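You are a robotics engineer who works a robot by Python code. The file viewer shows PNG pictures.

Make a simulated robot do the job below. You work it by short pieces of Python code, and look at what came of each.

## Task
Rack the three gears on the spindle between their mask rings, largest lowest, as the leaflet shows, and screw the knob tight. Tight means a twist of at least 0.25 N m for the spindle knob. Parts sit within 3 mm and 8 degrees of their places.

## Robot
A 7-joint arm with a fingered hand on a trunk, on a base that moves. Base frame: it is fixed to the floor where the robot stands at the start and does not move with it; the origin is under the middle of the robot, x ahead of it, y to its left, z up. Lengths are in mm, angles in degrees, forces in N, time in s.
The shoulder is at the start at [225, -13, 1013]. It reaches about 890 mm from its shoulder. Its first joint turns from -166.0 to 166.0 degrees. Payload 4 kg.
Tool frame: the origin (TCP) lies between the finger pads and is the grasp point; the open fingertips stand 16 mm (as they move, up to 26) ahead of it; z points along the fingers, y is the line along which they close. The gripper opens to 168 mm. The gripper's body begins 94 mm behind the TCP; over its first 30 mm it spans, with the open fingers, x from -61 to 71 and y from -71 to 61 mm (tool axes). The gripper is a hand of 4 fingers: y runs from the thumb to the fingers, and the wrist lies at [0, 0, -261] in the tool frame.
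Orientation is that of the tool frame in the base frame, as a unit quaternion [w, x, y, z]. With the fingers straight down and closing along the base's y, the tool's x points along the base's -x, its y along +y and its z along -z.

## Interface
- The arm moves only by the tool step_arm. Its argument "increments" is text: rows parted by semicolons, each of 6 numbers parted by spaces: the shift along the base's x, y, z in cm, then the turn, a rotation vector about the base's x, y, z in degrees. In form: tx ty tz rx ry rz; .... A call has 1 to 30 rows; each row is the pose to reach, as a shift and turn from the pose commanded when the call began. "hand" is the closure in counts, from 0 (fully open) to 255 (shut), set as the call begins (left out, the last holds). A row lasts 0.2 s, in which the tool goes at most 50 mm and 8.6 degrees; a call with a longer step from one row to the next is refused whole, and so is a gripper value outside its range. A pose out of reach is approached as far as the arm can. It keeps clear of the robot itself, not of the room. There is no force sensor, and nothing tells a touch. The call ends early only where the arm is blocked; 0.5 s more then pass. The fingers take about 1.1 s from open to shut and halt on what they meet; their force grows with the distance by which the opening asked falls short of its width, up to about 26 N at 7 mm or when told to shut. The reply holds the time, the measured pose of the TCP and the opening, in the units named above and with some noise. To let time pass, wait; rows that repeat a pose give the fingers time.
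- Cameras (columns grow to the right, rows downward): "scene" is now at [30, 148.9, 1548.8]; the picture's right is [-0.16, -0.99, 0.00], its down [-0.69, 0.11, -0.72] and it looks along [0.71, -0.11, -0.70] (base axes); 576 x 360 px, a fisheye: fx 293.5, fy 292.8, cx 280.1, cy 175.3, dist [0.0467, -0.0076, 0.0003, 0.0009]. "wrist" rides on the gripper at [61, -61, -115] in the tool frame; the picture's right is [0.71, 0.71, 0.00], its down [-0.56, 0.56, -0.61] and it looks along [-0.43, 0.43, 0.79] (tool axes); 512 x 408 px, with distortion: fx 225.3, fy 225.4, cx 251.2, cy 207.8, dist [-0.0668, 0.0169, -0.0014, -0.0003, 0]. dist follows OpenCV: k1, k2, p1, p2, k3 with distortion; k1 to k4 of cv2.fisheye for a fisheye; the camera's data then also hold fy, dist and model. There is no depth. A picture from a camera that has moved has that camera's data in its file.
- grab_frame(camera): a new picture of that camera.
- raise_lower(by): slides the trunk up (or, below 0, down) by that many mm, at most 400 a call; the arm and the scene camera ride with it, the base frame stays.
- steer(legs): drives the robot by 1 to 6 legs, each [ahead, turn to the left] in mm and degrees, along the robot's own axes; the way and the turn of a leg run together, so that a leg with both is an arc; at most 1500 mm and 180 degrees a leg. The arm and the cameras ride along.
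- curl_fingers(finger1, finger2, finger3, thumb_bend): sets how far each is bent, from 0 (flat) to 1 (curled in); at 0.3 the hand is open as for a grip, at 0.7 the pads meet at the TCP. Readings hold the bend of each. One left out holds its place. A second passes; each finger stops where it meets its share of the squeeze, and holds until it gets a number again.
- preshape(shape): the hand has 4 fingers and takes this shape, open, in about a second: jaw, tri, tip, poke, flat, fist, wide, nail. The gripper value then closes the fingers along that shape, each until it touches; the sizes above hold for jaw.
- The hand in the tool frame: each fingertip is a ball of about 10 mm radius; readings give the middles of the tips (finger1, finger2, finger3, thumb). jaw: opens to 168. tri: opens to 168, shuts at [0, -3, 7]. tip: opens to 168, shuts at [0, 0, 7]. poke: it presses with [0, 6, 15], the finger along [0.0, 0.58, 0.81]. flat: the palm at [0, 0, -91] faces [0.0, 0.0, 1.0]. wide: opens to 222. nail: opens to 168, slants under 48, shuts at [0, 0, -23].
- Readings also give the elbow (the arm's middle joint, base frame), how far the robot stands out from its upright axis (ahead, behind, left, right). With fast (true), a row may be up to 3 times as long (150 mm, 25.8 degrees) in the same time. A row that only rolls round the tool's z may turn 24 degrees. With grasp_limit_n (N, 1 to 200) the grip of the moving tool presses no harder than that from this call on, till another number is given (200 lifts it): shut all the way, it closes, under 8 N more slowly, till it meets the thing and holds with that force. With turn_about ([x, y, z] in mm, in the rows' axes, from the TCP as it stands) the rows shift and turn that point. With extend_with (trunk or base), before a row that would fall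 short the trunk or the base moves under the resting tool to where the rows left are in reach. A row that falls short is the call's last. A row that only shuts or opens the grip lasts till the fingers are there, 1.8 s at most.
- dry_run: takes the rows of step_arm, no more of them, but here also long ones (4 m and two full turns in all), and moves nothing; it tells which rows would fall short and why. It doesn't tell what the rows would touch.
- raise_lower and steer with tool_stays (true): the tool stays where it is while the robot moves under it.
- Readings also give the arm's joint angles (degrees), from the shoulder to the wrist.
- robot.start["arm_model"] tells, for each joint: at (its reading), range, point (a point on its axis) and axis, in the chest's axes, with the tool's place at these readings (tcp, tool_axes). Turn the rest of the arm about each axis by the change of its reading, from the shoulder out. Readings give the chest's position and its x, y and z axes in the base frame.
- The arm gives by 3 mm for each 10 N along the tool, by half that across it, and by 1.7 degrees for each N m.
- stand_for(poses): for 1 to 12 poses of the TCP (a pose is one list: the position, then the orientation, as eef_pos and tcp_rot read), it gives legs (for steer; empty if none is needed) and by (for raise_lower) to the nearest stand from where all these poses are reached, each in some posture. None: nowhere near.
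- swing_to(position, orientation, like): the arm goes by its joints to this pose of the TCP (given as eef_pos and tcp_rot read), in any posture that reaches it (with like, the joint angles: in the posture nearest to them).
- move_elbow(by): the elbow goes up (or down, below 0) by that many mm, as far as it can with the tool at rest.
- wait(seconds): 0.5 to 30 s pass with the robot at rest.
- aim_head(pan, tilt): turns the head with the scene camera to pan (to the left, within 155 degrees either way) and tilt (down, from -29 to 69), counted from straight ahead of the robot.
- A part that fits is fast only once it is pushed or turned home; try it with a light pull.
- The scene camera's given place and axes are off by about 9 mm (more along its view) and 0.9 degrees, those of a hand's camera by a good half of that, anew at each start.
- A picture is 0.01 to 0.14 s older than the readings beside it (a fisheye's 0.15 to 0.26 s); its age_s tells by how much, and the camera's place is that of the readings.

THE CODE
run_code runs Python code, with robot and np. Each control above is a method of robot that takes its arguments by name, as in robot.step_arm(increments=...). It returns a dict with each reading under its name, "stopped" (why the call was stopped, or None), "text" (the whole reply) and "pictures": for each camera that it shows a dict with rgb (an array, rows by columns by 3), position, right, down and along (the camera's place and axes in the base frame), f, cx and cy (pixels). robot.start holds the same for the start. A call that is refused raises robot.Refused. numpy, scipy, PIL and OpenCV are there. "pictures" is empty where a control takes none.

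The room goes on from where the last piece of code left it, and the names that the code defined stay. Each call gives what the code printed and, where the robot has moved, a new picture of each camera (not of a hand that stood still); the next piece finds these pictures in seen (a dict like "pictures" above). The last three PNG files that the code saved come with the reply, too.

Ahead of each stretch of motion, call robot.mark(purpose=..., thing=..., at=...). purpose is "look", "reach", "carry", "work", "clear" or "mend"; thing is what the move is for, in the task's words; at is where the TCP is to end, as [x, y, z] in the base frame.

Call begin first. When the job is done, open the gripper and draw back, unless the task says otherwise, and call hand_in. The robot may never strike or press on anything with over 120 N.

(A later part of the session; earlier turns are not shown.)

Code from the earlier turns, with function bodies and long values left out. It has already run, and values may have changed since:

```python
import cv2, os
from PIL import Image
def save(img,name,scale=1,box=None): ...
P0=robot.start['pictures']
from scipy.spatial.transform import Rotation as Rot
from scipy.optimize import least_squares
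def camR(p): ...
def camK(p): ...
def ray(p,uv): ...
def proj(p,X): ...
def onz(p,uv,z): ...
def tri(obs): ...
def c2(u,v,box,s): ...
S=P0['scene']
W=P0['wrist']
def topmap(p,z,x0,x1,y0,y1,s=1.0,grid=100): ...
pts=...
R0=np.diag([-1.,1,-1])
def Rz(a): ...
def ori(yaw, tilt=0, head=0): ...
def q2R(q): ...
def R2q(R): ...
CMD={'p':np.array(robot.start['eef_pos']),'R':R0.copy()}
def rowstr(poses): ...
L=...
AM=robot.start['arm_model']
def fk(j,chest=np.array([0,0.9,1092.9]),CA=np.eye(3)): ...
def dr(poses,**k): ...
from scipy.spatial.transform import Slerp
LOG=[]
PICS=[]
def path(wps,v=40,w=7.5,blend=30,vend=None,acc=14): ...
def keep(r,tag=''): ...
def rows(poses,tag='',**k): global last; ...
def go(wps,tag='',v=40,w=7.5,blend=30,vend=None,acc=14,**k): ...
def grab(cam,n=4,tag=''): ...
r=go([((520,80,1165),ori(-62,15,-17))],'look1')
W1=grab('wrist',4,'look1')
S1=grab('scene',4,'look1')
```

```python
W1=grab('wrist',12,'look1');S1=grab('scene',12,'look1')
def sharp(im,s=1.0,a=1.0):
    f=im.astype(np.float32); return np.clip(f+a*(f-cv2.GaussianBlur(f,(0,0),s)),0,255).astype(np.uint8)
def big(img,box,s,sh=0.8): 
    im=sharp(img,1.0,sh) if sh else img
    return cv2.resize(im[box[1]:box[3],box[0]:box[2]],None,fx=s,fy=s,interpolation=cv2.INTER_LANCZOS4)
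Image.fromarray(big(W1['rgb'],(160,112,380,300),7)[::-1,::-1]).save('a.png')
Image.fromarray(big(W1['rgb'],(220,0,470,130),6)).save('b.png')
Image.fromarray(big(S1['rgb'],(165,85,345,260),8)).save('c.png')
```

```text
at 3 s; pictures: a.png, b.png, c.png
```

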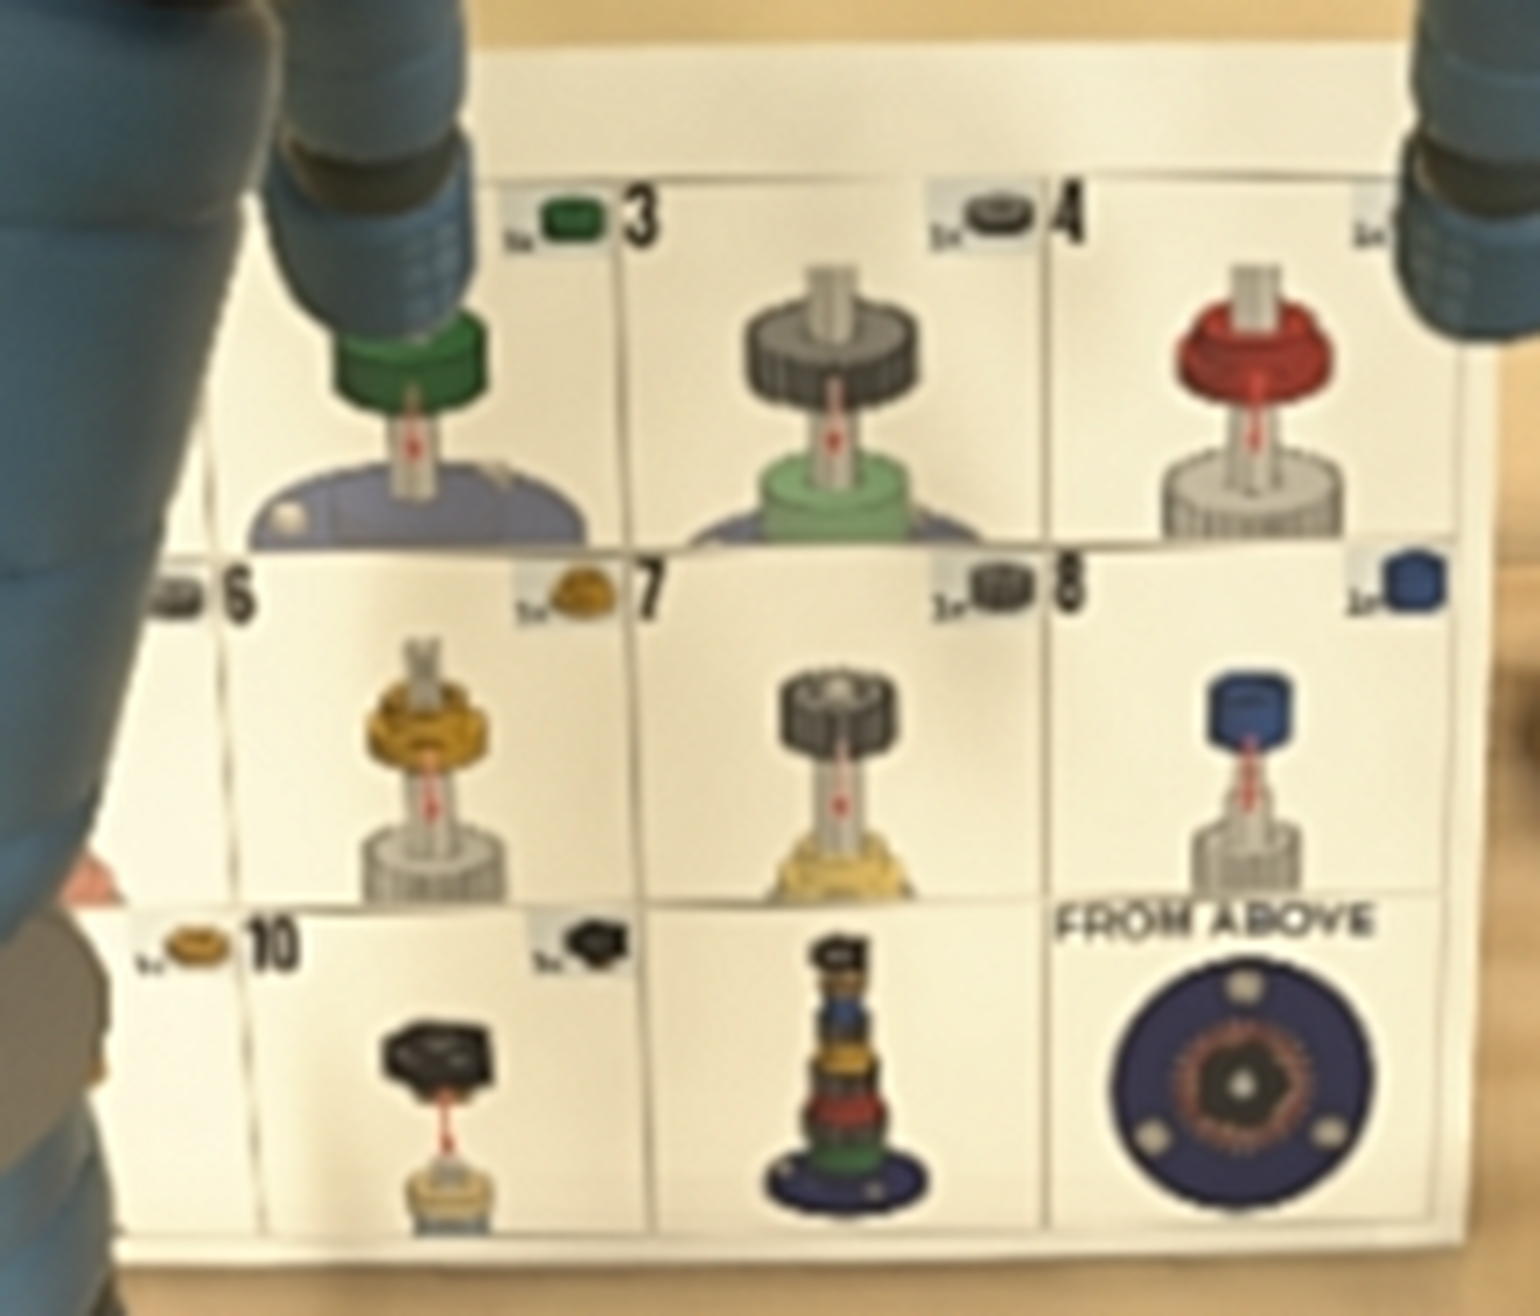

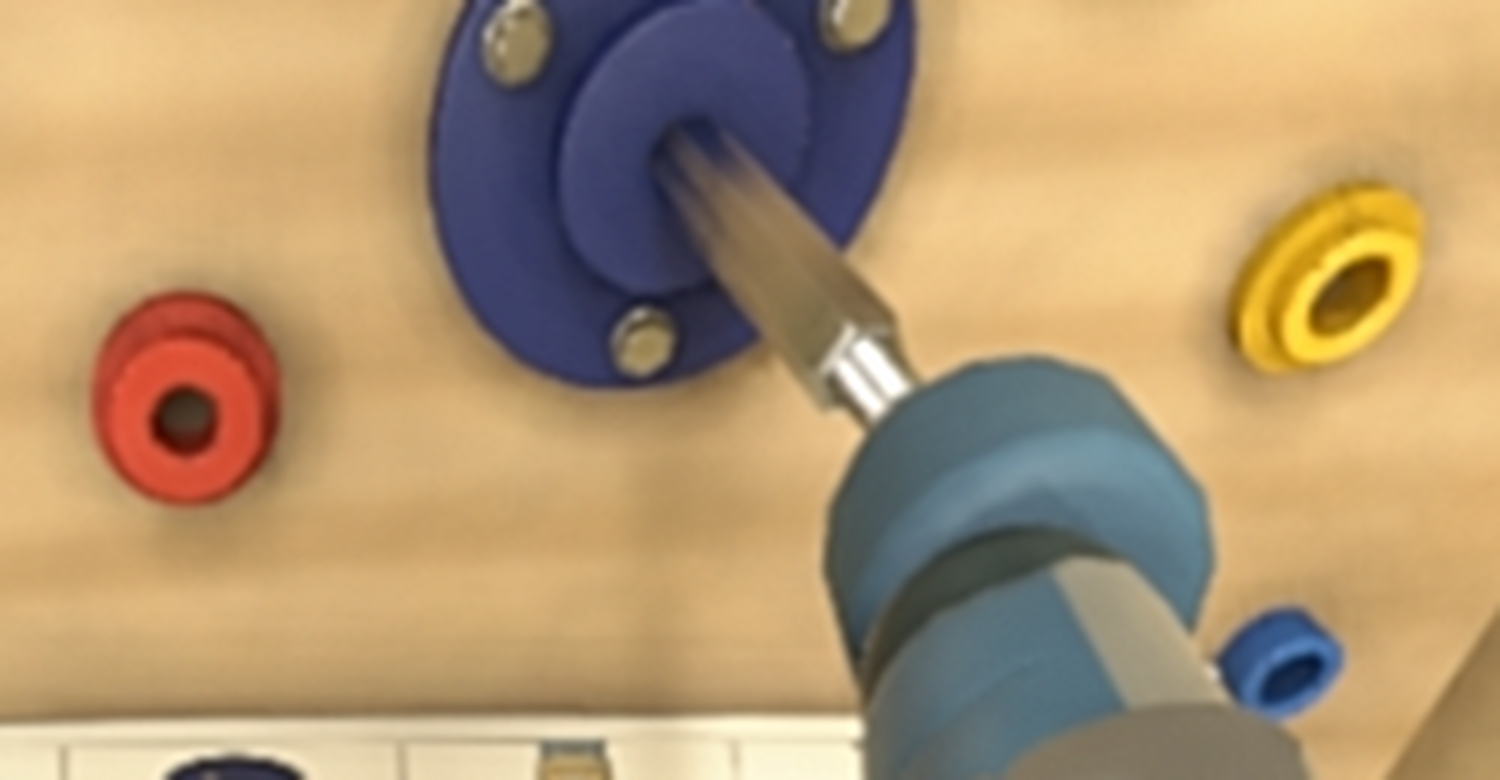

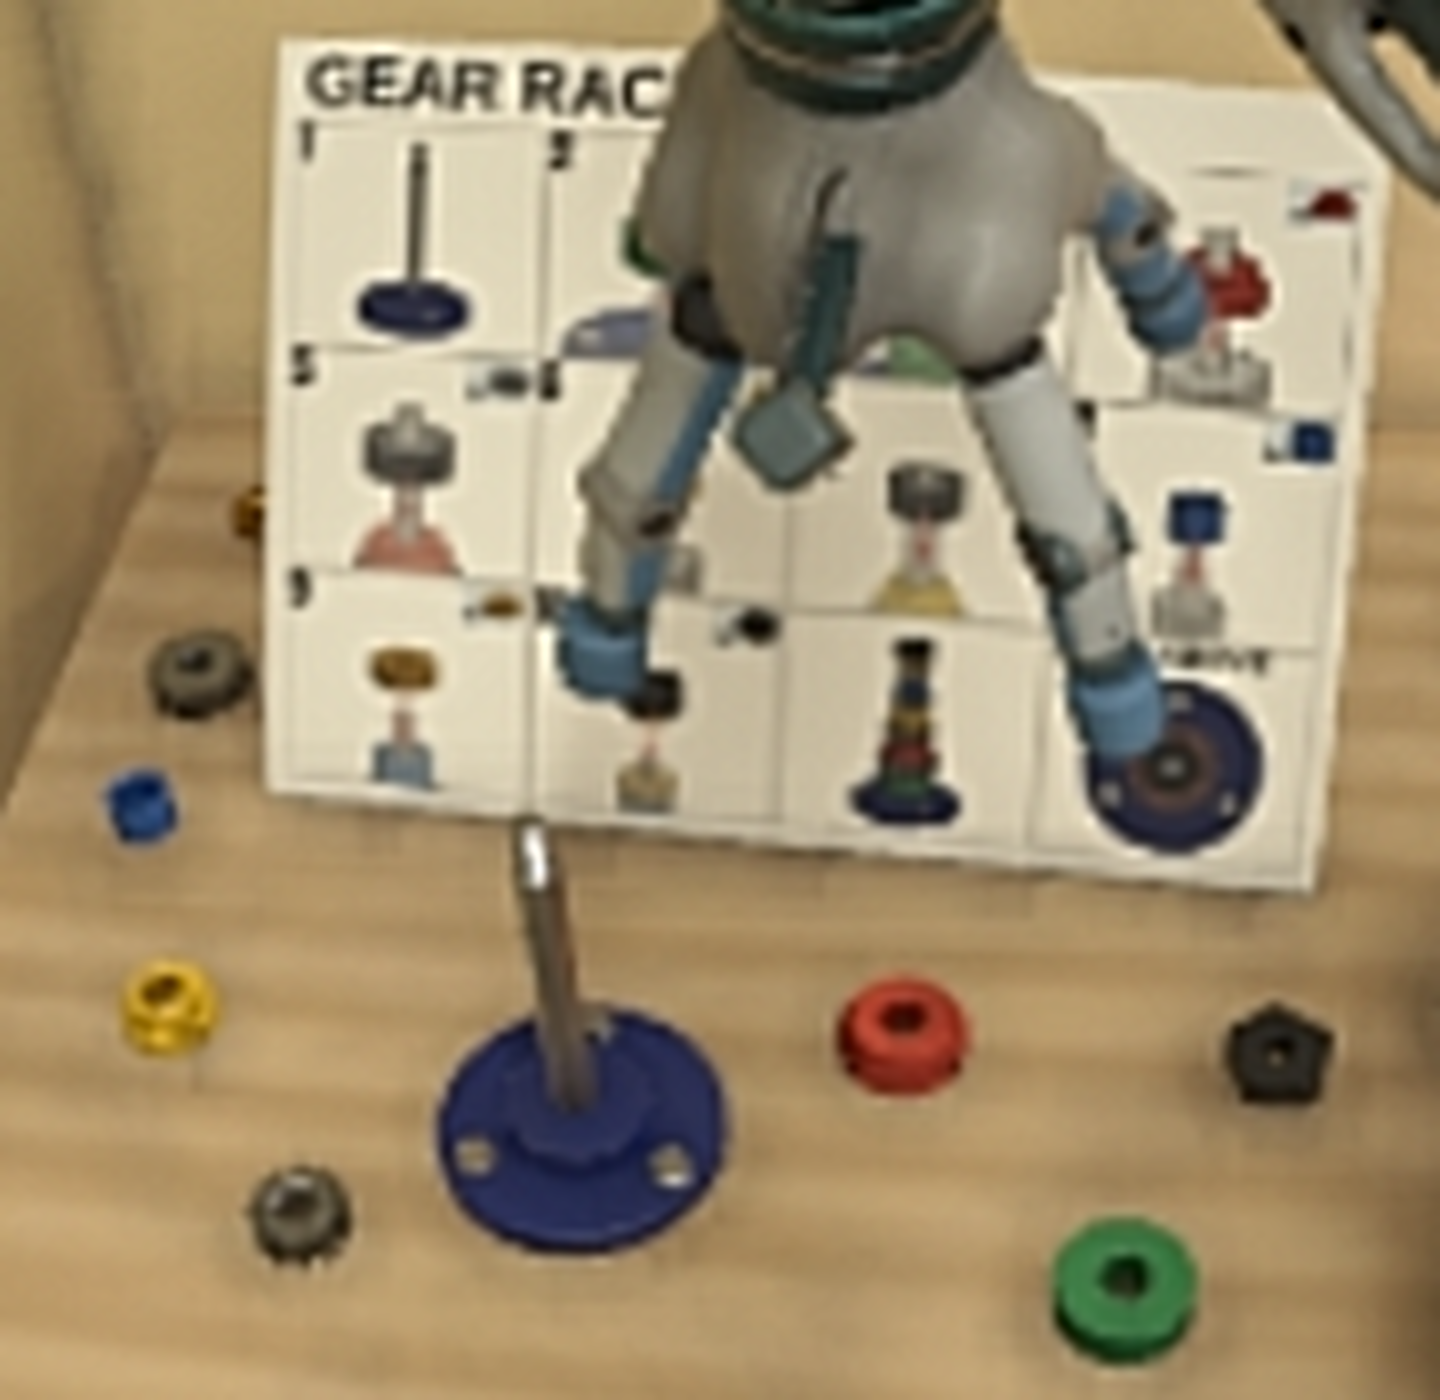

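```python
def cs(u,v): return c2(u,v,(165,85),8)
def cwa(u,v): return c2(1539-u,1315-v,(160,112),7)
def cwb(u,v): return c2(u,v,(220,0),6)
def cw0(u,v): return c2(u,v,(0,0),4)
def cw3(u,v): return c2(u,v,(0,0),3)
pts={'BR':[(S1,cs(1315,892)),(W1,cwa(1465,1245)),(W,cw0(217,337))],
'bluepic':[(S1,cs(1196,517)),(W1,cwa(1250,712)),(W,cw0(48,608))],
'gear7':[(S1,cs(926,490)),(W1,cwa(839,713))],
'red4':[(S1,cs(1222,283)),(W1,cwa(1255,352))],
'above':[(S1,cs(1172,765)),(W1,cwa(1242,1084))],
'cross':[(S1,cs(786,607)),(W1,cwa(645,905))],
'red':[(S1,cs(904,1018)),(W1,cwb(186,420)),(W,cw0(560,512))],
'yellow':[(S1,cs(164,992)),(W1,cwb(1351,295)),(W,cw0(896,851))],
'blue':[(S1,cs(138,795)),(W1,cwb(1290,678)),(W,cw0(820,945))],
'knob':[(S1,cs(1279,1050)),(W1,cw3(478,223))],
'scrA':[(S1,cs(672,1166)),(W1,cwb(517,42)),(W,cw0(756,557))],
'scrB':[(S1,cs(476,1155)),(W1,cwb(856,15)),(W,cw0(839,655))],
'scrC':[(S1,cs(600,1022)),(W1,cwb(644,343)),(W,cw0(720,663))],
'root':[(S1,cs(575,1093)),(W1,cwb(690,155)),(W,cw0(767,643))],
}
for k,o in pts.items(): print(k,*tri(o))
print('washer',onz(S1,cs(255,508),895), 'gm',onz(S1,cs(197,660),905))
print('table far left corner',onz(S1,cs(178,422),888))
```

```text
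BR [573.1 -83.8 908.8] [array([ 0.2, -0.6]), array([0.2, 0.3]), array([ 1.2, -0.5])]
bluepic [ 649.1  -46.9 1028.2] [array([ 0.1, -0.1]), array([-0.3,  0.9]), array([ 1.7, -0.2])]
gear7 [ 642.4   51.3 1056.2] [array([-0.1,  0.3]), array([-0.1,  0.5])]
red4 [ 700.7  -64.7 1090.3] [array([0.1, 0.3]), array([0.3, 0.6])]
above [606.4 -33.9 948.6] [array([ 0.2, -0.2]), array([ 0.2, -0.4])]
cross [667.6  95.5 988.6] [array([1., 0.]), array([ 1.7, -0.1])]
red [532.6  73.6 915.1] [array([ 0.9, -0.3]), array([ 0.8, -0.2]), array([0.8, 0.3])]
yellow [583.9 336.2 908.3] [array([0.8, 0.8]), array([0.8, 0.9]), array([0.2, 0.6])]
blue [689.2 355.2 905.6] [array([0.6, 0.9]), array([0.5, 1. ]), array([0.1, 0.5])]
knob [496.7 -49.8 917.8] [array([ 0.6, -0.5]), array([ 1.1, -1.3])]
scrA [486.9 157.9 907. ] [array([1.2, 0. ]), array([1.6, 0.3]), array([0.7, 0.3])]
scrB [502.5 224.3 903.3] [array([1. , 0.3]), array([1.2, 0.7]), array([0.5, 0.4])]
scrC [548.9 178.5 910.5] [array([0.8, 0.1]), array([1.1, 0.4]), array([0.4, 0.2])]
root [513.2 188.2 919.9] [array([ 0.9, -0.2]), array([1.8, 1.4]), array([ 0.9, -0.7])]
washer [882.9 322.  895. ] gm [770.8 338.7 905. ]
table far left corner [967.6 366.9 888. ]
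at 3 s; pictures: none, as the robot has not moved
```

```python
for yaw in (-135,-90,-62,-45,0):
    ps=path([((430,25,1040),ori(yaw)),((417,20,1000),ori(yaw)),((417,20,910),ori(yaw))])
    print(yaw,len(ps),dr(ps))
try: print(dr(ps,hand=130))
except Exception as e: print(e)
print(fk(last['joint angles'],np.array(last['chest position']))[0], last['elbow'], last['stands out'])
```

```text
-135 16 would fall short: row 15, 16 (row 15: joint 2, 5 at its end (1 is at the shoulder); short by 9.0 mm and 0.0 degrees; another posture of the arm reaches the last pose; with extend_with the robot looks for a place from which the rows are in reach)
-90 10 would fall short: row 9, 10 (row 9: joint 2, 5 at its end (1 is at the shoulder); short by 10.0 mm and 0.0 degrees; another posture of the arm reaches the last pose; with extend_with the robot looks for a place from which the rows are in reach)
-62 10 would fall short: row 9, 10 (row 9: joint 2, 5 at its end (1 is at the shoulder); short by 18.0 mm and 0.0 degrees; another posture of the arm reaches the last pose; with extend_with the robot looks for a place from which the rows are in reach)
-45 10 would fall short: row 9, 10 (row 9: joint 2, 5 at its end (1 is at the shoulder); short by 18.0 mm and 0.0 degrees; another posture of the arm reaches the last pose; with extend_with the robot looks for a place from which the rows are in reach)
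0 14 would fall short: row 13, 14 (row 13: joint 2, 5 at its end (1 is at the shoulder); short by 18.0 mm and 0.0 degrees; another posture of the arm reaches the last pose; with extend_with the robot looks for a place from which the rows are in reach)
would fall short: row 13, 14 (row 13: joint 2, 5 at its end (1 is at the shoulder); short by 18.0 mm and 0.0 degrees; another posture of the arm reaches the last pose; with extend_with the robot looks for a place from which the rows are in reach)
[ 518.1   78.3 1165.7] [295.2, -55.0, 1335.4] [616.0, 255.0, 267.0, 267.0]
at 3 s; pictures: scene, wrist
```

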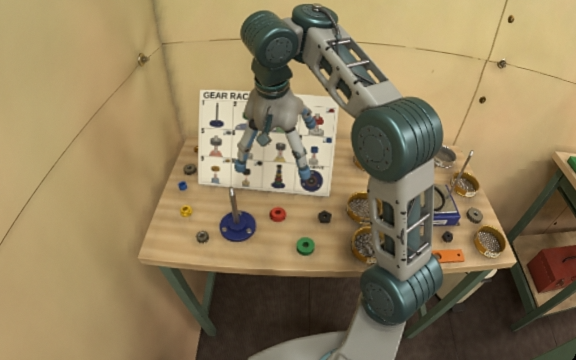

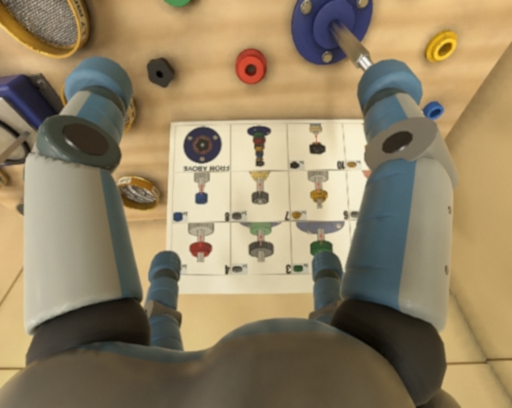

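```python
JR=np.array(AM['range'])
def ik(p,R,j0,fix={},chest=np.array([0,0.9,1092.9]),CA=np.eye(3)):
    j0=np.array(j0,float);free=[i for i in range(7) if i not in fix]
    for i,v in fix.items(): j0[i]=v
    def f(x):
        j=j0.copy();j[free]=x;t,Rt,_=fk(j,chest,CA)
        return np.r_[t-p,300*Rot.from_matrix(Rt@R.T).as_rotvec(),0.01*(x-j0[free])]
    s=least_squares(f,np.clip(j0[free],JR[free,0]+.1,JR[free,1]-.1),bounds=(JR[free,0],JR[free,1]));j=j0.copy();j[free]=s.x
    return j,np.linalg.norm(s.fun[:6])
jc=np.array(last['joint angles'])
for j1 in (0,15,30):
    for z in (1010,905):
        print(j1,z,ik(np.array([415,20,z]),ori(-45),[j1,-30,0,115,0,65,20],{0:j1,4:0}))
jt,_=ik(np.array([415,20,1010]),ori(-45),[20,-30,0,115,0,65,20],{0:20,4:0})
for t in np.linspace(0,1,9):
    p,R,P=fk(jc+(jt-jc)*t); tips=np.array(last['fingertips'])@R.T+p
    print(round(t,2),p,R[:,2].round(2),'min tip z',tips[:,2].min().round(),'tip-spindle',np.linalg.norm(tips-[515,188,1036],axis=1).min().round())
print(jt)
```

```text
0 1010 (array([  0. ,  -5.8, -27.6, 139.1,   0. ,  68.6, -39.2]), np.float64(0.025760432358516383))
0 905 (array([  0. ,  -5.8,  -9.4, 147. ,   0. ,  44.5, -39.2]), np.float64(17.50700731736649))
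15 1010 (array([ 15. , -32.7, -24.1, 136.5,   0. ,  67.5, -27.3]), np.float64(0.02474945485157648))
15 905 (array([ 15. , -32.7,  -8.7, 147. ,   0. ,  42.5, -27.3]), np.float64(7.0064605431345655))
30 1010 (array([ 30. , -55.8, -16.9, 130.8,   0. ,  66. , -19.2]), np.float64(0.023645935466264933))
30 905 (array([ 30. , -55.8,  -3.8, 142.5,   0. ,  41.4, -19.2]), np.float64(0.03120815101340723))
0.0 [ 518.3   78.7 1165.2] [ 0.2 -0.1 -1. ] min tip z 1141.0 tip-spindle 115.0
0.12 [ 494.4   87.4 1153.1] [ 0.1 -0.  -1. ] min tip z 1136.0 tip-spindle 122.0
0.25 [ 475.1   94.9 1140.3] [ 0.1 -0.  -1. ] min tip z 1129.0 tip-spindle 117.0
0.38 [ 460.4   99.3 1125.7] [-0.  0. -1.] min tip z 1116.0 tip-spindle 94.0
0.5 [ 449.7   98.7 1108.2] [-0.   0.1 -1. ] min tip z 1094.0 tip-spindle 75.0
0.62 [ 441.7   91.4 1087.4] [-0.   0.1 -1. ] min tip z 1072.0 tip-spindle 60.0
0.75 [ 434.5   76.2 1063.5] [-0.   0.1 -1. ] min tip z 1049.0 tip-spindle 57.0
0.88 [ 426.3   52.4 1037.2] [-0.   0.1 -1. ] min tip z 1025.0 tip-spindle 75.0
1.0 [ 415.   20. 1010.] [-0.  0. -1.] min tip z 1003.0 tip-spindle 113.0
[ 20.  -40.9 -21.9 135.    0.   67.  -24.1]
at 3 s; pictures: none, as the robot has not moved
```

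```python
tgt=np.array([415,20,1005.]);Rg=ori(-45)
jt,e=ik(tgt,Rg,[34,-60,-15,130,0,65,-20],{0:34,4:0})
md=min(np.linalg.norm(np.array(last['fingertips'])@fk(jc+(jt-jc)*t)[1].T+fk(jc+(jt-jc)*t)[0]-[515,188,1036],axis=1).min() for t in np.linspace(0,1,30))
print(jt,e,md)
assert md>45
def swing(p,R,like,tag=''):
    global last
    r=robot.swing_to(position=[float(v) for v in p],orientation=R2q(R),like=[float(v) for v in like]);last=r;keep(r,tag)
    CMD['p']=np.array(p,float);CMD['R']=R
    print(r['text']);return r
robot.mark(purpose='reach',thing='green mask ring',at=[415,20,912])
swing(tgt,Rg,jt,'hoverG')
def look(tag,n=4,scene=True):
    w=grab('wrist',n,tag); w['read']=last
    s=grab('scene',n,tag) if scene else None
    return w,s
W2,S2=look('hoverG',6)
save(W2['rgb'],'w.png',3)
```

```text
[ 34.  -61.3 -14.2 129.6   0.   64.6 -17.7] 0.023748180909193947 47.94787219005863
time: 5.2
eef_pos: [414.5, 18.9, 1004.9]
tcp_rot: [0.0, 0.385, 0.923, 0.003]
width: 168.0
shape: jaw
bend: [0.3, 0.3, 0.3, 0.3]
fingertips: [[93.2, -0.4, 6.6], [0.5, 92.8, 6.8], [-92.7, 0.5, 6.8], [0.3, -92.3, 6.9]]
joint angles: [34.0, -61.1, -14.4, 129.8, -0.3, 64.3, -17.5]
elbow: [169.8, -106.0, 1352.2]
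trunk travel left (down, up): [-577.0, 13.0]
robot x, y, heading: [-6.2, -0.9, 0.2]
stands out: [496.0, 255.0, 267.0, 267.0]
chest position: [0.1, 1.0, 1092.9]
chest axes: [[1.0, 0.0, 0.0], [0.0, 1.0, -0.0002], [0.0, 0.0002, 1.0]]
head pan, tilt: [-9.0, 44.2]
at 5 s; pictures: scene, wrist, w.png
```

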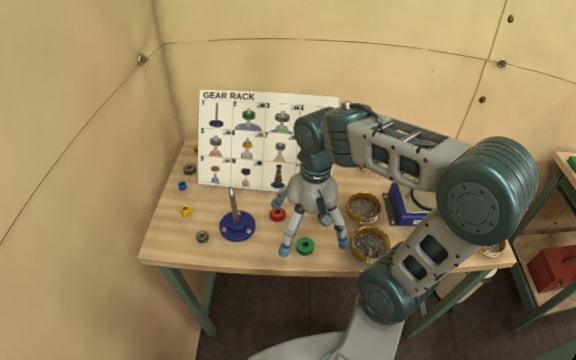

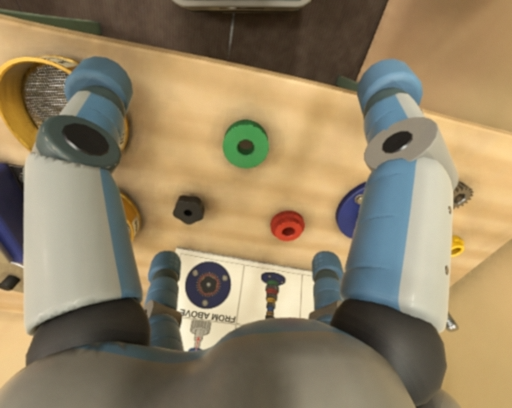

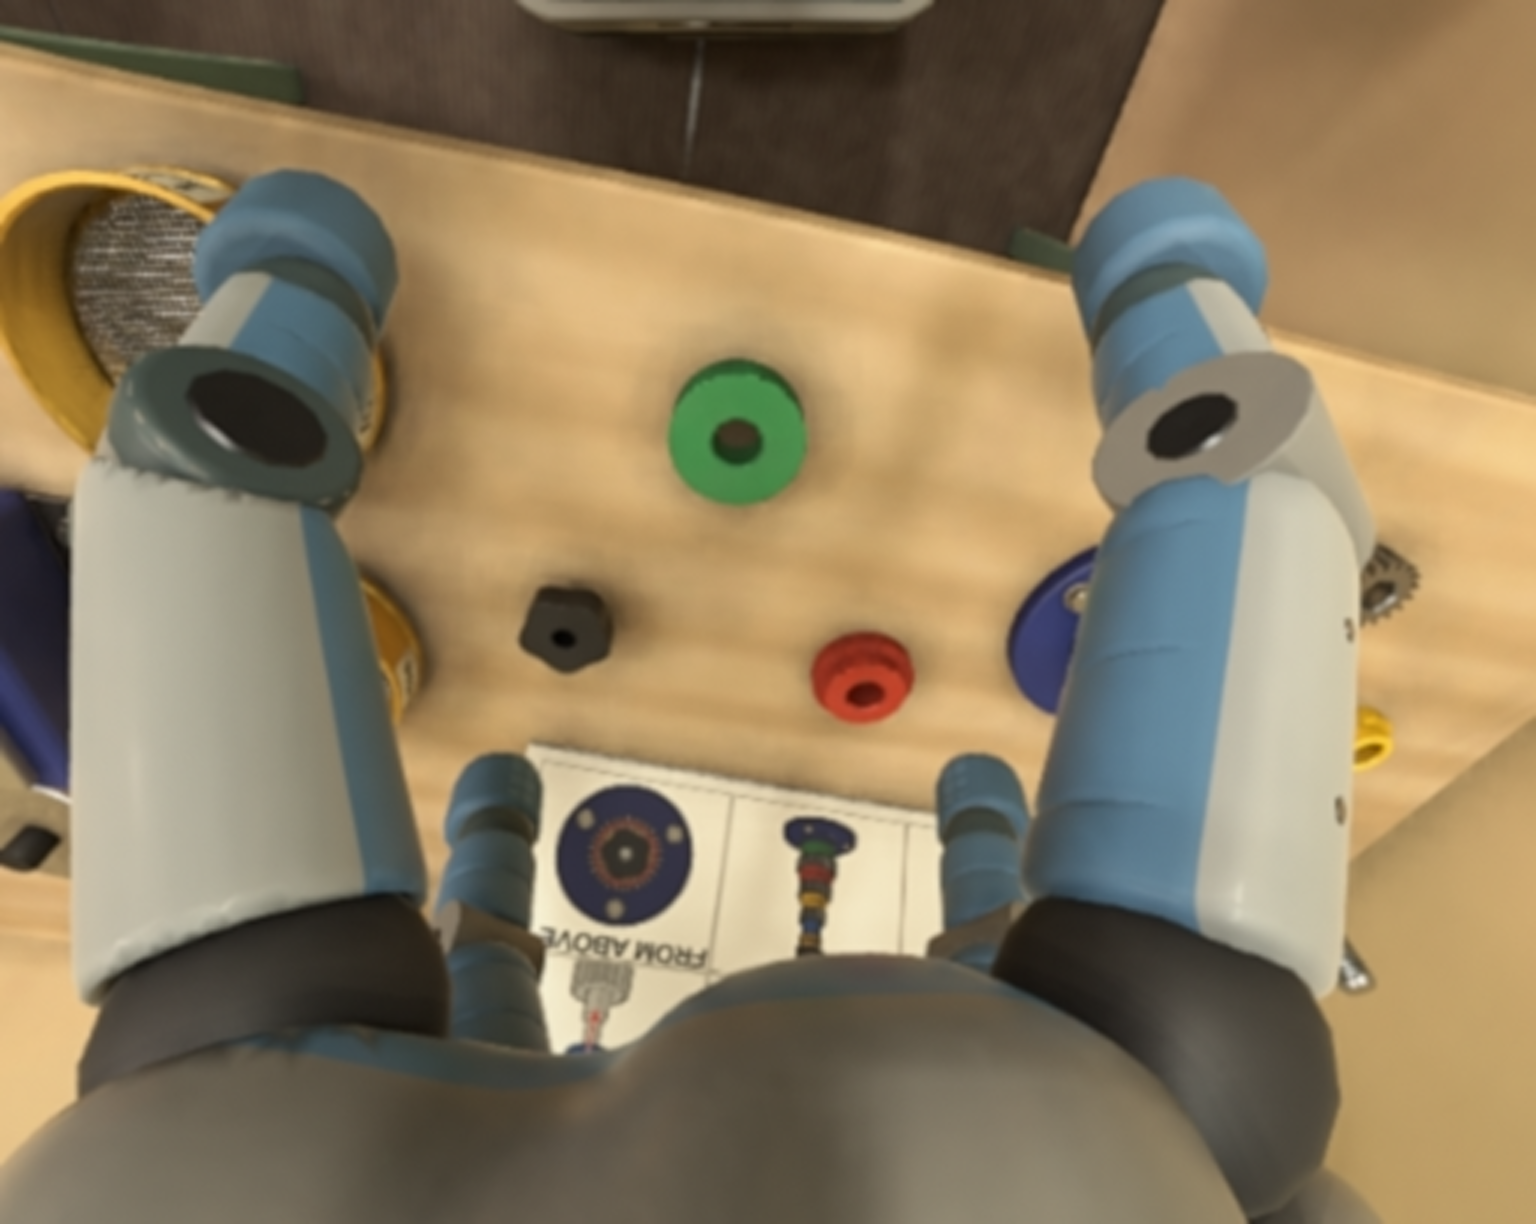

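```python
from scipy.ndimage import map_coordinates
CAL={'wrist':np.zeros(6),'scene':np.zeros(6)}
def cor(p,c=None,extra=None):
    cam='scene' if p['model']=='fisheye' else 'wrist'
    c=CAL[cam] if c is None else c
    if extra is not None: c=c+extra
    R=camR(p); q=dict(p); q['position']=p['position']+R.T@c[:3]
    R2=Rot.from_rotvec(np.radians(c[3:])).as_matrix()@R; q['right'],q['down'],q['along']=R2
    return q
def circ(c,r,a0=0,a1=360,n=72):
    a=np.radians(np.linspace(a0,a1,n,endpoint=(a1-a0)<360)); return np.c_[c[0]+r*np.cos(a),c[1]+r*np.sin(a),np.full(n,c[2])]
def edges(p,pts3,pts3b,span=2.0,sign=0):
    """search along the image normal for strongest colour edge"""
    uv=proj(p,pts3); t=proj(p,pts3b)-uv; t/=np.linalg.norm(t,axis=1)[:,None]; nrm=np.c_[t[:,1],-t[:,0]]
    s=np.arange(-span-.5,span+.51,0.125); img=p['rgb'].astype(float)
    xy=uv[:,None,:]+s[None,:,None]*nrm[:,None,:]
    pr=np.stack([map_coordinates(img[...,k],[xy[...,1],xy[...,0]],order=3,mode='nearest') for k in range(3)],-1)
    d=pr[:,8:]-pr[:,:-8]; g=np.linalg.norm(d,axis=2); sm=s[4:-4]
    i=g.argmax(1); ok=(i>0)&(i<len(sm)-1)
    return (uv+sm[i][:,None]*nrm),g.max(1),ok
def fitcirc(p,c,r,arcs=((0,360),),span=2.0,fixr=False,it=3,ming=8):
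    c=np.array(c,float)
    for k in range(it):
        A=np.vstack([circ(c,r,a,b,max(8,int((b-a)/5))) for a,b in arcs]);B=np.vstack([circ(c,r,a+.5,b+.5,max(8,int((b-a)/5))) for a,b in arcs])
        uv,g,ok=edges(p,A,B,span if k==0 else min(span,1.5)); ok&=g>ming
        X=onz(p,uv[ok],c[2])
        f=lambda x:np.hypot(X[:,0]-x[0],X[:,1]-x[1])-(r if fixr else x[2])
        s=least_squares(f,[c[0],c[1],r],loss='cauchy',f_scale=0.25); c[:2]=s.x[:2]; r=r if fixr else s.x[2]
    return c,r,np.median(np.abs(s.fun)),uv[ok]
def show(p,items,box,s=8,name='a.png',sh=0.5):
    im=np.ascontiguousarray(big(p['rgb'],box,s,sh))
    for it in items:
        uv,col=it if isinstance(it,tuple) else (it,(255,0,255))
        uv=np.array(uv,float); uv=proj(p,uv) if uv.shape[-1]==3 else uv
        for u,v in np.atleast_2d(uv):
            cv2.circle(im,(int(round(((u-box[0]+.5)*s-.5)*16)),int(round(((v-box[1]+.5)*s-.5)*16))),20,col,-1,cv2.LINE_AA,4)
    if name: Image.fromarray(im).save(name)
    return im
def around(p,X,h):
    u,v=proj(p,X);H,Wd=p['rgb'].shape[:2];u=int(np.clip(round(u),h,Wd-h));v=int(np.clip(round(v),h,H-h));return (u-h,v-h,u+h,v+h)
W0=P0['wrist']
OBS={}
def add(name,p,uv,sig=0.5): OBS.setdefault(name,[]).append((p,np.array(uv,float),sig))
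tiles=[]
for name,r,views in [('red',8,[(W0,cw0(560,512)),(W1,cwb(186,420)),(W2,cw3(865,693)),(S1,cs(904,1018))]),('green',8,[(W0,cw0(582,227)),(W2,cw3(737,441)),(S1,cs(1127,1277))]),('yellow',8,[(W0,cw0(896,851)),(W1,cwb(1351,295)),(S1,cs(164,992))]),('knob',4.5,[(W1,cw3(478,223)),(W2,cw3(563,638))])]:
    for p,uv in views:
        c,rr,e,pts_=fitcirc(p,onz(p,uv,915),r,span=1.2)
        print(name,c,round(rr,2),round(e,2),proj(p,c)-uv); add(name,p,proj(p,c),0.3)
        tiles.append(show(p,[pts_],around(p,c,16),10,None))
Image.fromarray(np.vstack([np.hstack(tiles[i:i+4]) for i in range(0,12,4)])).save('a.png')
Image.fromarray(big(W2['rgb'],(160,105,400,325),6)).save('b.png')
```

```text
red [534.7  72.2 915. ] 7.8 0.15 [-0.3  0.6]
red [532.7  72.1 915. ] 7.85 0.09 [-0.2  0.2]
red [524.2  66.1 915. ] 7.45 0.24 [0.1 0.5]
red [532.6  76.5 915. ] 7.5 0.34 [-0.1 -0.1]
green [418.3  18.  915. ] 8.17 0.12 [-0.1  0.1]
green [413.1  14.5 915. ] 7.93 0.08 [-0.1  0.2]
green [416.5  23.3 915. ] 7.79 0.34 [-0.3 -0. ]
yellow [581.5 332.7 915. ] 7.62 0.16 [-0.5  0.9]
yellow [579.3 330.  915. ] 7.84 0.09 [-0.3  0.3]
yellow [582.5 338.3 915. ] 6.72 0.24 [-0.5 -0.3]
knob [498.3 -53.2 915. ] 4.52 0.08 [ 0.2 -0.1]
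knob [493.4 -54.9 915. ] 4.42 0.09 [0.2 0.2]
at 5 s; pictures: a.png, b.png
```

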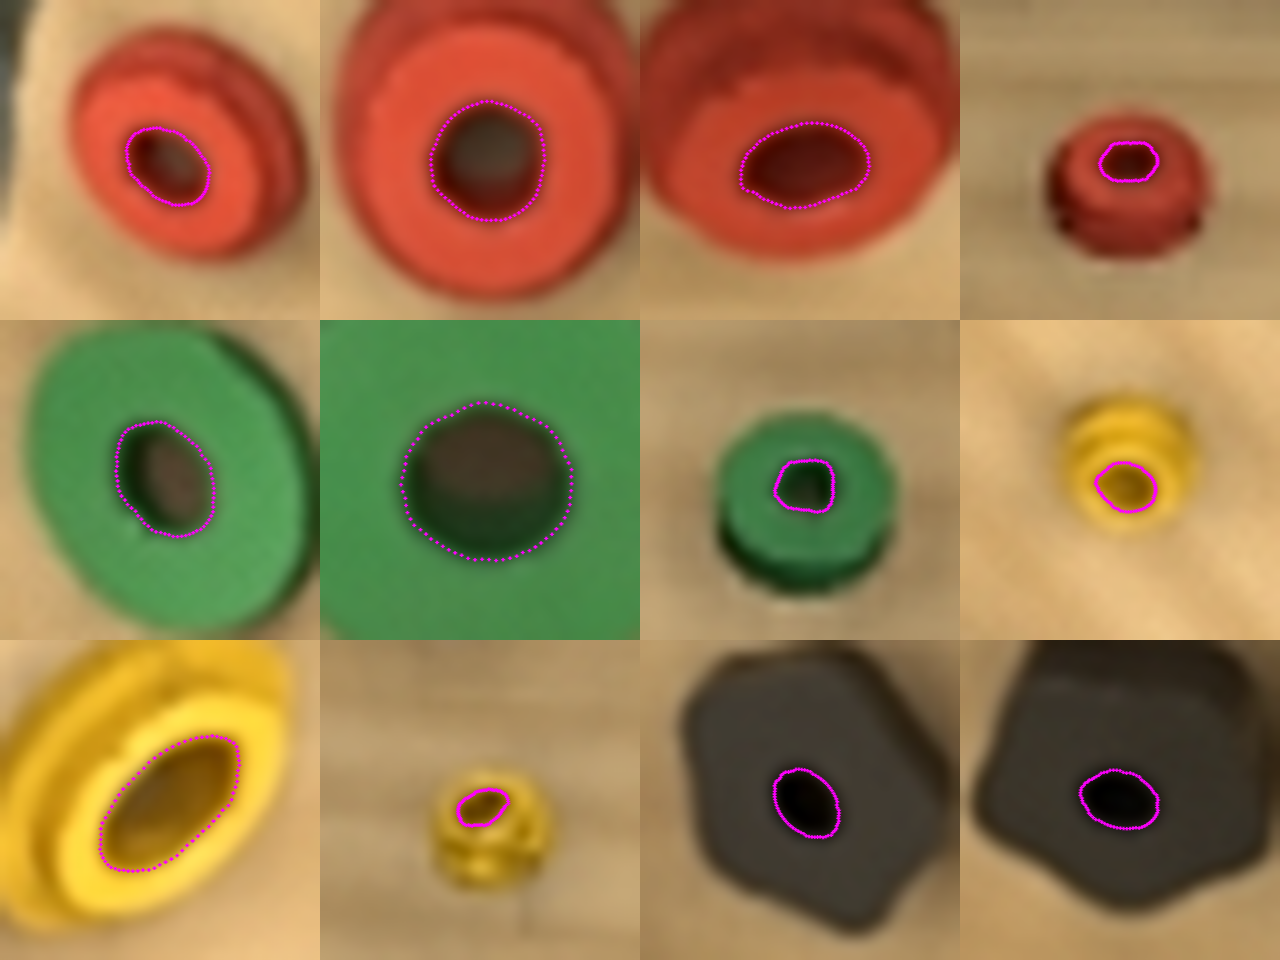

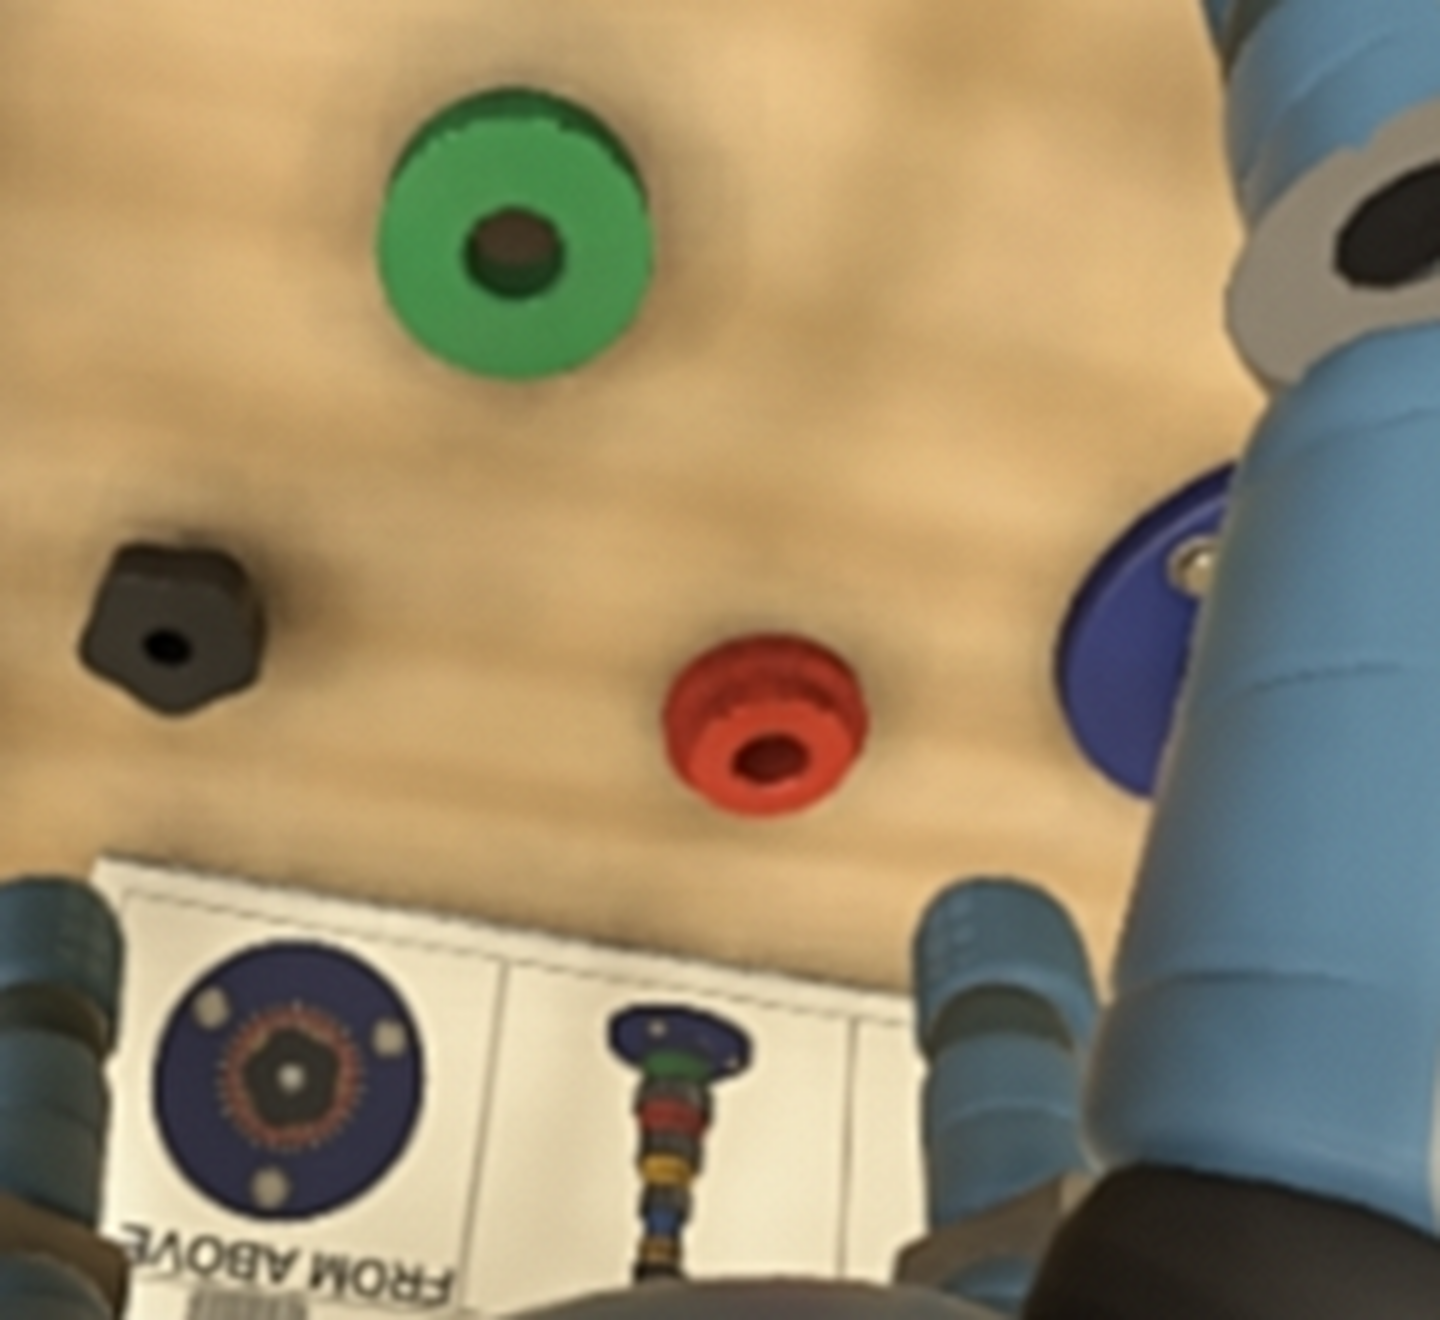

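```python
def cw2(u,v): return c2(u,v,(160,105),6)
for k in ('BR','bluepic','gear7','red4','above','blue','scrA','scrB','scrC'):
    for p,uv in pts[k]: add(k,p,uv,0.7)
add('knob',S1,cs(1279,1050),0.6)
add('BR',W2,cw2(99,856),0.7); add('above',W2,cw2(290,1077),0.4); add('scrA',W2,cw2(1200,566),1.0)
add('p1',W2,cw2(211,1006),0.4);add('p1',W1,cwa(1329,1131),0.4);add('p1',W0,cw0(226,436),0.5);add('p1',S1,cs(1228,805),0.6)
add('p2',W2,cw2(388,1038),0.4);add('p2',W1,cwa(1153,1137),0.4);add('p2',S1,cs(1110,794),0.6)
add('p3',W2,cw2(269,1187),0.4);add('p3',W1,cwa(1244,987),0.4);add('p3',S1,cs(1182,700),0.7)
add('gs',W0,cw0(939,705),0.6);add('gs',S1,cs(297,1207),0.7);add('gs',W2,cw3(1379,590),1.2)
add('gm',W0,cw0(737,985),0.7);add('gm',S1,cs(197,660),0.7)
add('tip',W0,cw0(703,778),1.0);add('tip',S1,cs(530,826),0.8);add('tip',W2,cw3(1360,985),1.5)
add('corner',W0,cw0(1192,826),0.8);add('corner',S,c2(72,750,(120,70),4),0.8)
def BA(OBS,extra=None,verbose=True,pn=(0.4,0.1)):
    names=[k for k in OBS if len(OBS[k])>1]; views=[]
    for k in names:
        for p,uv,s in OBS[k]:
            if not any(p is v for v in views): views.append(p)
    vi=lambda p:[i for i,v in enumerate(views) if v is p][0]
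    X0=np.array([tri([(cor(p),uv) for p,uv,s in OBS[k]])[0] for k in names]); nv=len(views)
    ob=[[] for v in views]
    for i,k in enumerate(names):
        for p,uv,s in OBS[k]: ob[vi(p)].append((i,uv,s))
    def un(x): return x[:6],x[6:12],x[12:12+6*nv].reshape(-1,6),x[12+6*nv:].reshape(-1,3)
    def f(x):
        cw,cs_,E,X=un(x);r=[cw/[3.5,3.5,3.5,.35,.35,.35],cs_/[6,6,9,.6,.6,.6],(E/[pn[0]]*3 if 0 else E/np.array([pn[0]]*3+[pn[1]]*3)).ravel()]
        for v,o,e in zip(views,ob,E):
            q=cor(v,cs_ if v['model']=='fisheye' else cw,e)
            r.append(((np.atleast_2d(proj(q,X[[a[0] for a in o]]))-np.array([a[1] for a in o]))/np.array([a[2] for a in o])[:,None]).ravel())
        if extra: r.append(np.array(extra(dict(zip(names,X)),cw,cs_)).ravel())
        return np.concatenate(r)
    s=least_squares(f,np.r_[CAL['wrist'],CAL['scene'],np.zeros(6*nv),X0.ravel()],loss='soft_l1',f_scale=1.5)
    cw,cs_,E,X=un(s.x); C=np.linalg.inv(s.jac.T@s.jac); sd=un(np.sqrt(np.diag(C)))
    if verbose:
        print('cost',round(s.cost,1),len(s.fun),len(s.x));print('wrist',np.round(cw,2).tolist(),np.round(sd[0],2).tolist());print('scene',np.round(cs_,2).tolist())
        for i,k in enumerate(names): print(k,X[i],sd[3][i],[float(np.round(np.linalg.norm(proj(cor(p,cs_ if p['model']=='fisheye' else cw,E[vi(p)]),X[i])-uv),1)) for p,uv,_ in OBS[k]])
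    return cw,cs_,dict(zip(names,X)),E
ex=lambda X,cw,cs_:[(X['scrA'][2]-X['scrB'][2])/.5,(X['scrA'][2]-X['scrC'][2])/.5,(X['BR'][2]-X['corner'][2])/2]
CAL['wrist'],CAL['scene'],PT,E=BA(OBS,ex)
```

```text
cost 5.9 165 102
wrist [4.25, -0.36, 0.79, 0.14, -0.04, -0.08] [1.77, 2.07, 2.59, 0.18, 0.25, 0.2]
scene [0.46, 0.61, -9.14, 0.12, -0.01, 0.38]
red [541.1  74.4 898.4] [2.1 1.8 3.8] [0.1, 0.0, 0.0, 0.1]
green [420.1  18.8 900.1] [1.9 1.6 4.6] [0.0, 0.1, 0.2]
yellow [590.1 344.6 898.4] [3.6 2.9 4.8] [0.1, 0.0, 0.1]
knob [503.8 -54.7 902.7] [1.8 1.8 3.9] [0.1, 0.0, 0.5]
BR [585.6 -91.  886.9] [3.  2.5 4.8] [0.3, 0.5, 0.5, 0.2]
bluepic [ 669.2  -54.5 1009.1] [7.9 4.4 7.7] [0.2, 0.1, 0.2]
gear7 [ 692.3   43.4 1014.5] [26.9  6.6 22.7] [0.1, 0.0]
red4 [ 715.1  -69.  1081.9] [8.6 5.  6. ] [0.1, 0.1]
above [623.8 -41.  926. ] [3.1 2.2 4.1] [0.1, 0.0, 0.0]
blue [694.7 362.5 897.9] [6.6 4.8 7.4] [0.2, 0.4, 0.6]
scrA [491.8 161.7 892.2] [2.3 1.9 4.3] [0.1, 0.2, 0.2, 0.5]
scrB [506.4 229.8 892.2] [2.6 2.1 4.3] [0.4, 0.4, 0.4]
scrC [557.7 184.1 892.3] [2.8 2.1 4.3] [0.7, 0.4, 0.2]
p1 [611.6 -61.2 913.6] [2.4 2.2 4. ] [0.1, 0.2, 0.1, 0.1]
p2 [622.9 -17.3 915.2] [2.6 2.1 4. ] [0.0, 0.0, 0.0]
p3 [635.5 -44.4 949.1] [2.6 2.2 3.8] [0.1, 0.1, 0.3]
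gs [487.3 290.6 895.9] [3.  2.6 4.5] [0.1, 0.3, 0.6]
gm [763.8 340.8 904.6] [21.3  8.1 19.3] [0.1, 0.1]
tip [ 516.   191.8 1042.5] [2.7 2.2 3.5] [0.2, 0.1, 0.0]
corner [440.8 473.6 886.7] [3.9 4.  5.2] [0.2, 0.3]
at 5 s; pictures: none, as the robot has not moved
```

```python
def fitz(p,c,r,arcs,span=2.0,freer=False,it=3):
    c=np.array(c,float)
    for k in range(it):
        A=np.vstack([circ(c,r,a,b,max(8,int((b-a)/5))) for a,b in arcs]);B=np.vstack([circ(c,r,a+.5,b+.5,max(8,int((b-a)/5))) for a,b in arcs])
        uv,g,ok=edges(p,A,B,span if k==0 else 1.2);uv=uv[ok]
        def f(x):
            X=onz(p,uv,x[0]);return np.hypot(X[:,0]-c[0],X[:,1]-c[1])-(x[1] if freer else r)
        s=least_squares(f,[c[2],r],loss='cauchy',f_scale=.25);c[2]=s.x[0];r=s.x[1] if freer else r
    return c,r,np.median(np.abs(s.fun)),uv
q=cor(W2)
c,r,e,u1=fitcirc(q,PT['green'],24,arcs=((-110,110),));print('green top',c,r,e)
cb,_,e,u2=fitz(q,c-[0,0,17],r,((130,230),));print('green bottom',cb,e)
cr,rr,e,u3=fitcirc(q,PT['red'],17,arcs=((-20,70),));print('red top',cr,rr,e)
c4,r4,e,u4=fitz(q,PT['red']-[0,0,18],22,((120,260),),freer=True);print('red bottom',c4,r4,e)
q0=cor(W0);q1=cor(W1)
ax=(PT['scrA']+PT['scrB']+PT['scrC'])/3;print('axis',ax,np.linalg.norm(PT['scrA']-ax))
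it=[]
for qq in (q0,q1):
    it.append(show(qq,[circ([ax[0],ax[1],882],50),(circ([ax[0],ax[1],889],50),(0,255,0)),(circ([ax[0],ax[1],900],26),(255,255,0)),(np.array([[ax[0],ax[1],z] for z in range(900,1050,10)]),(0,255,255))],around(qq,ax+[0,0,50],50),7,None))
Image.fromarray(np.hstack(it)).save('b.png')
show(q,[u1,u2,u3,u4],(210,110,320,250),7,'a.png');
```

```text
green top [420.4  18.7 900.1] 23.623219259932615 0.11816668420894771
green bottom [420.4  18.7 884.3] 0.0753722008103157
red top [540.6  73.9 898.4] 18.641325987874588 0.015460413557182306
red bottom [541.1  74.4 881.4] 23.341563014219535 0.10235068904242084
axis [518.6 191.9 892.2] 40.368352651471525
at 5 s; pictures: b.png, a.png
```

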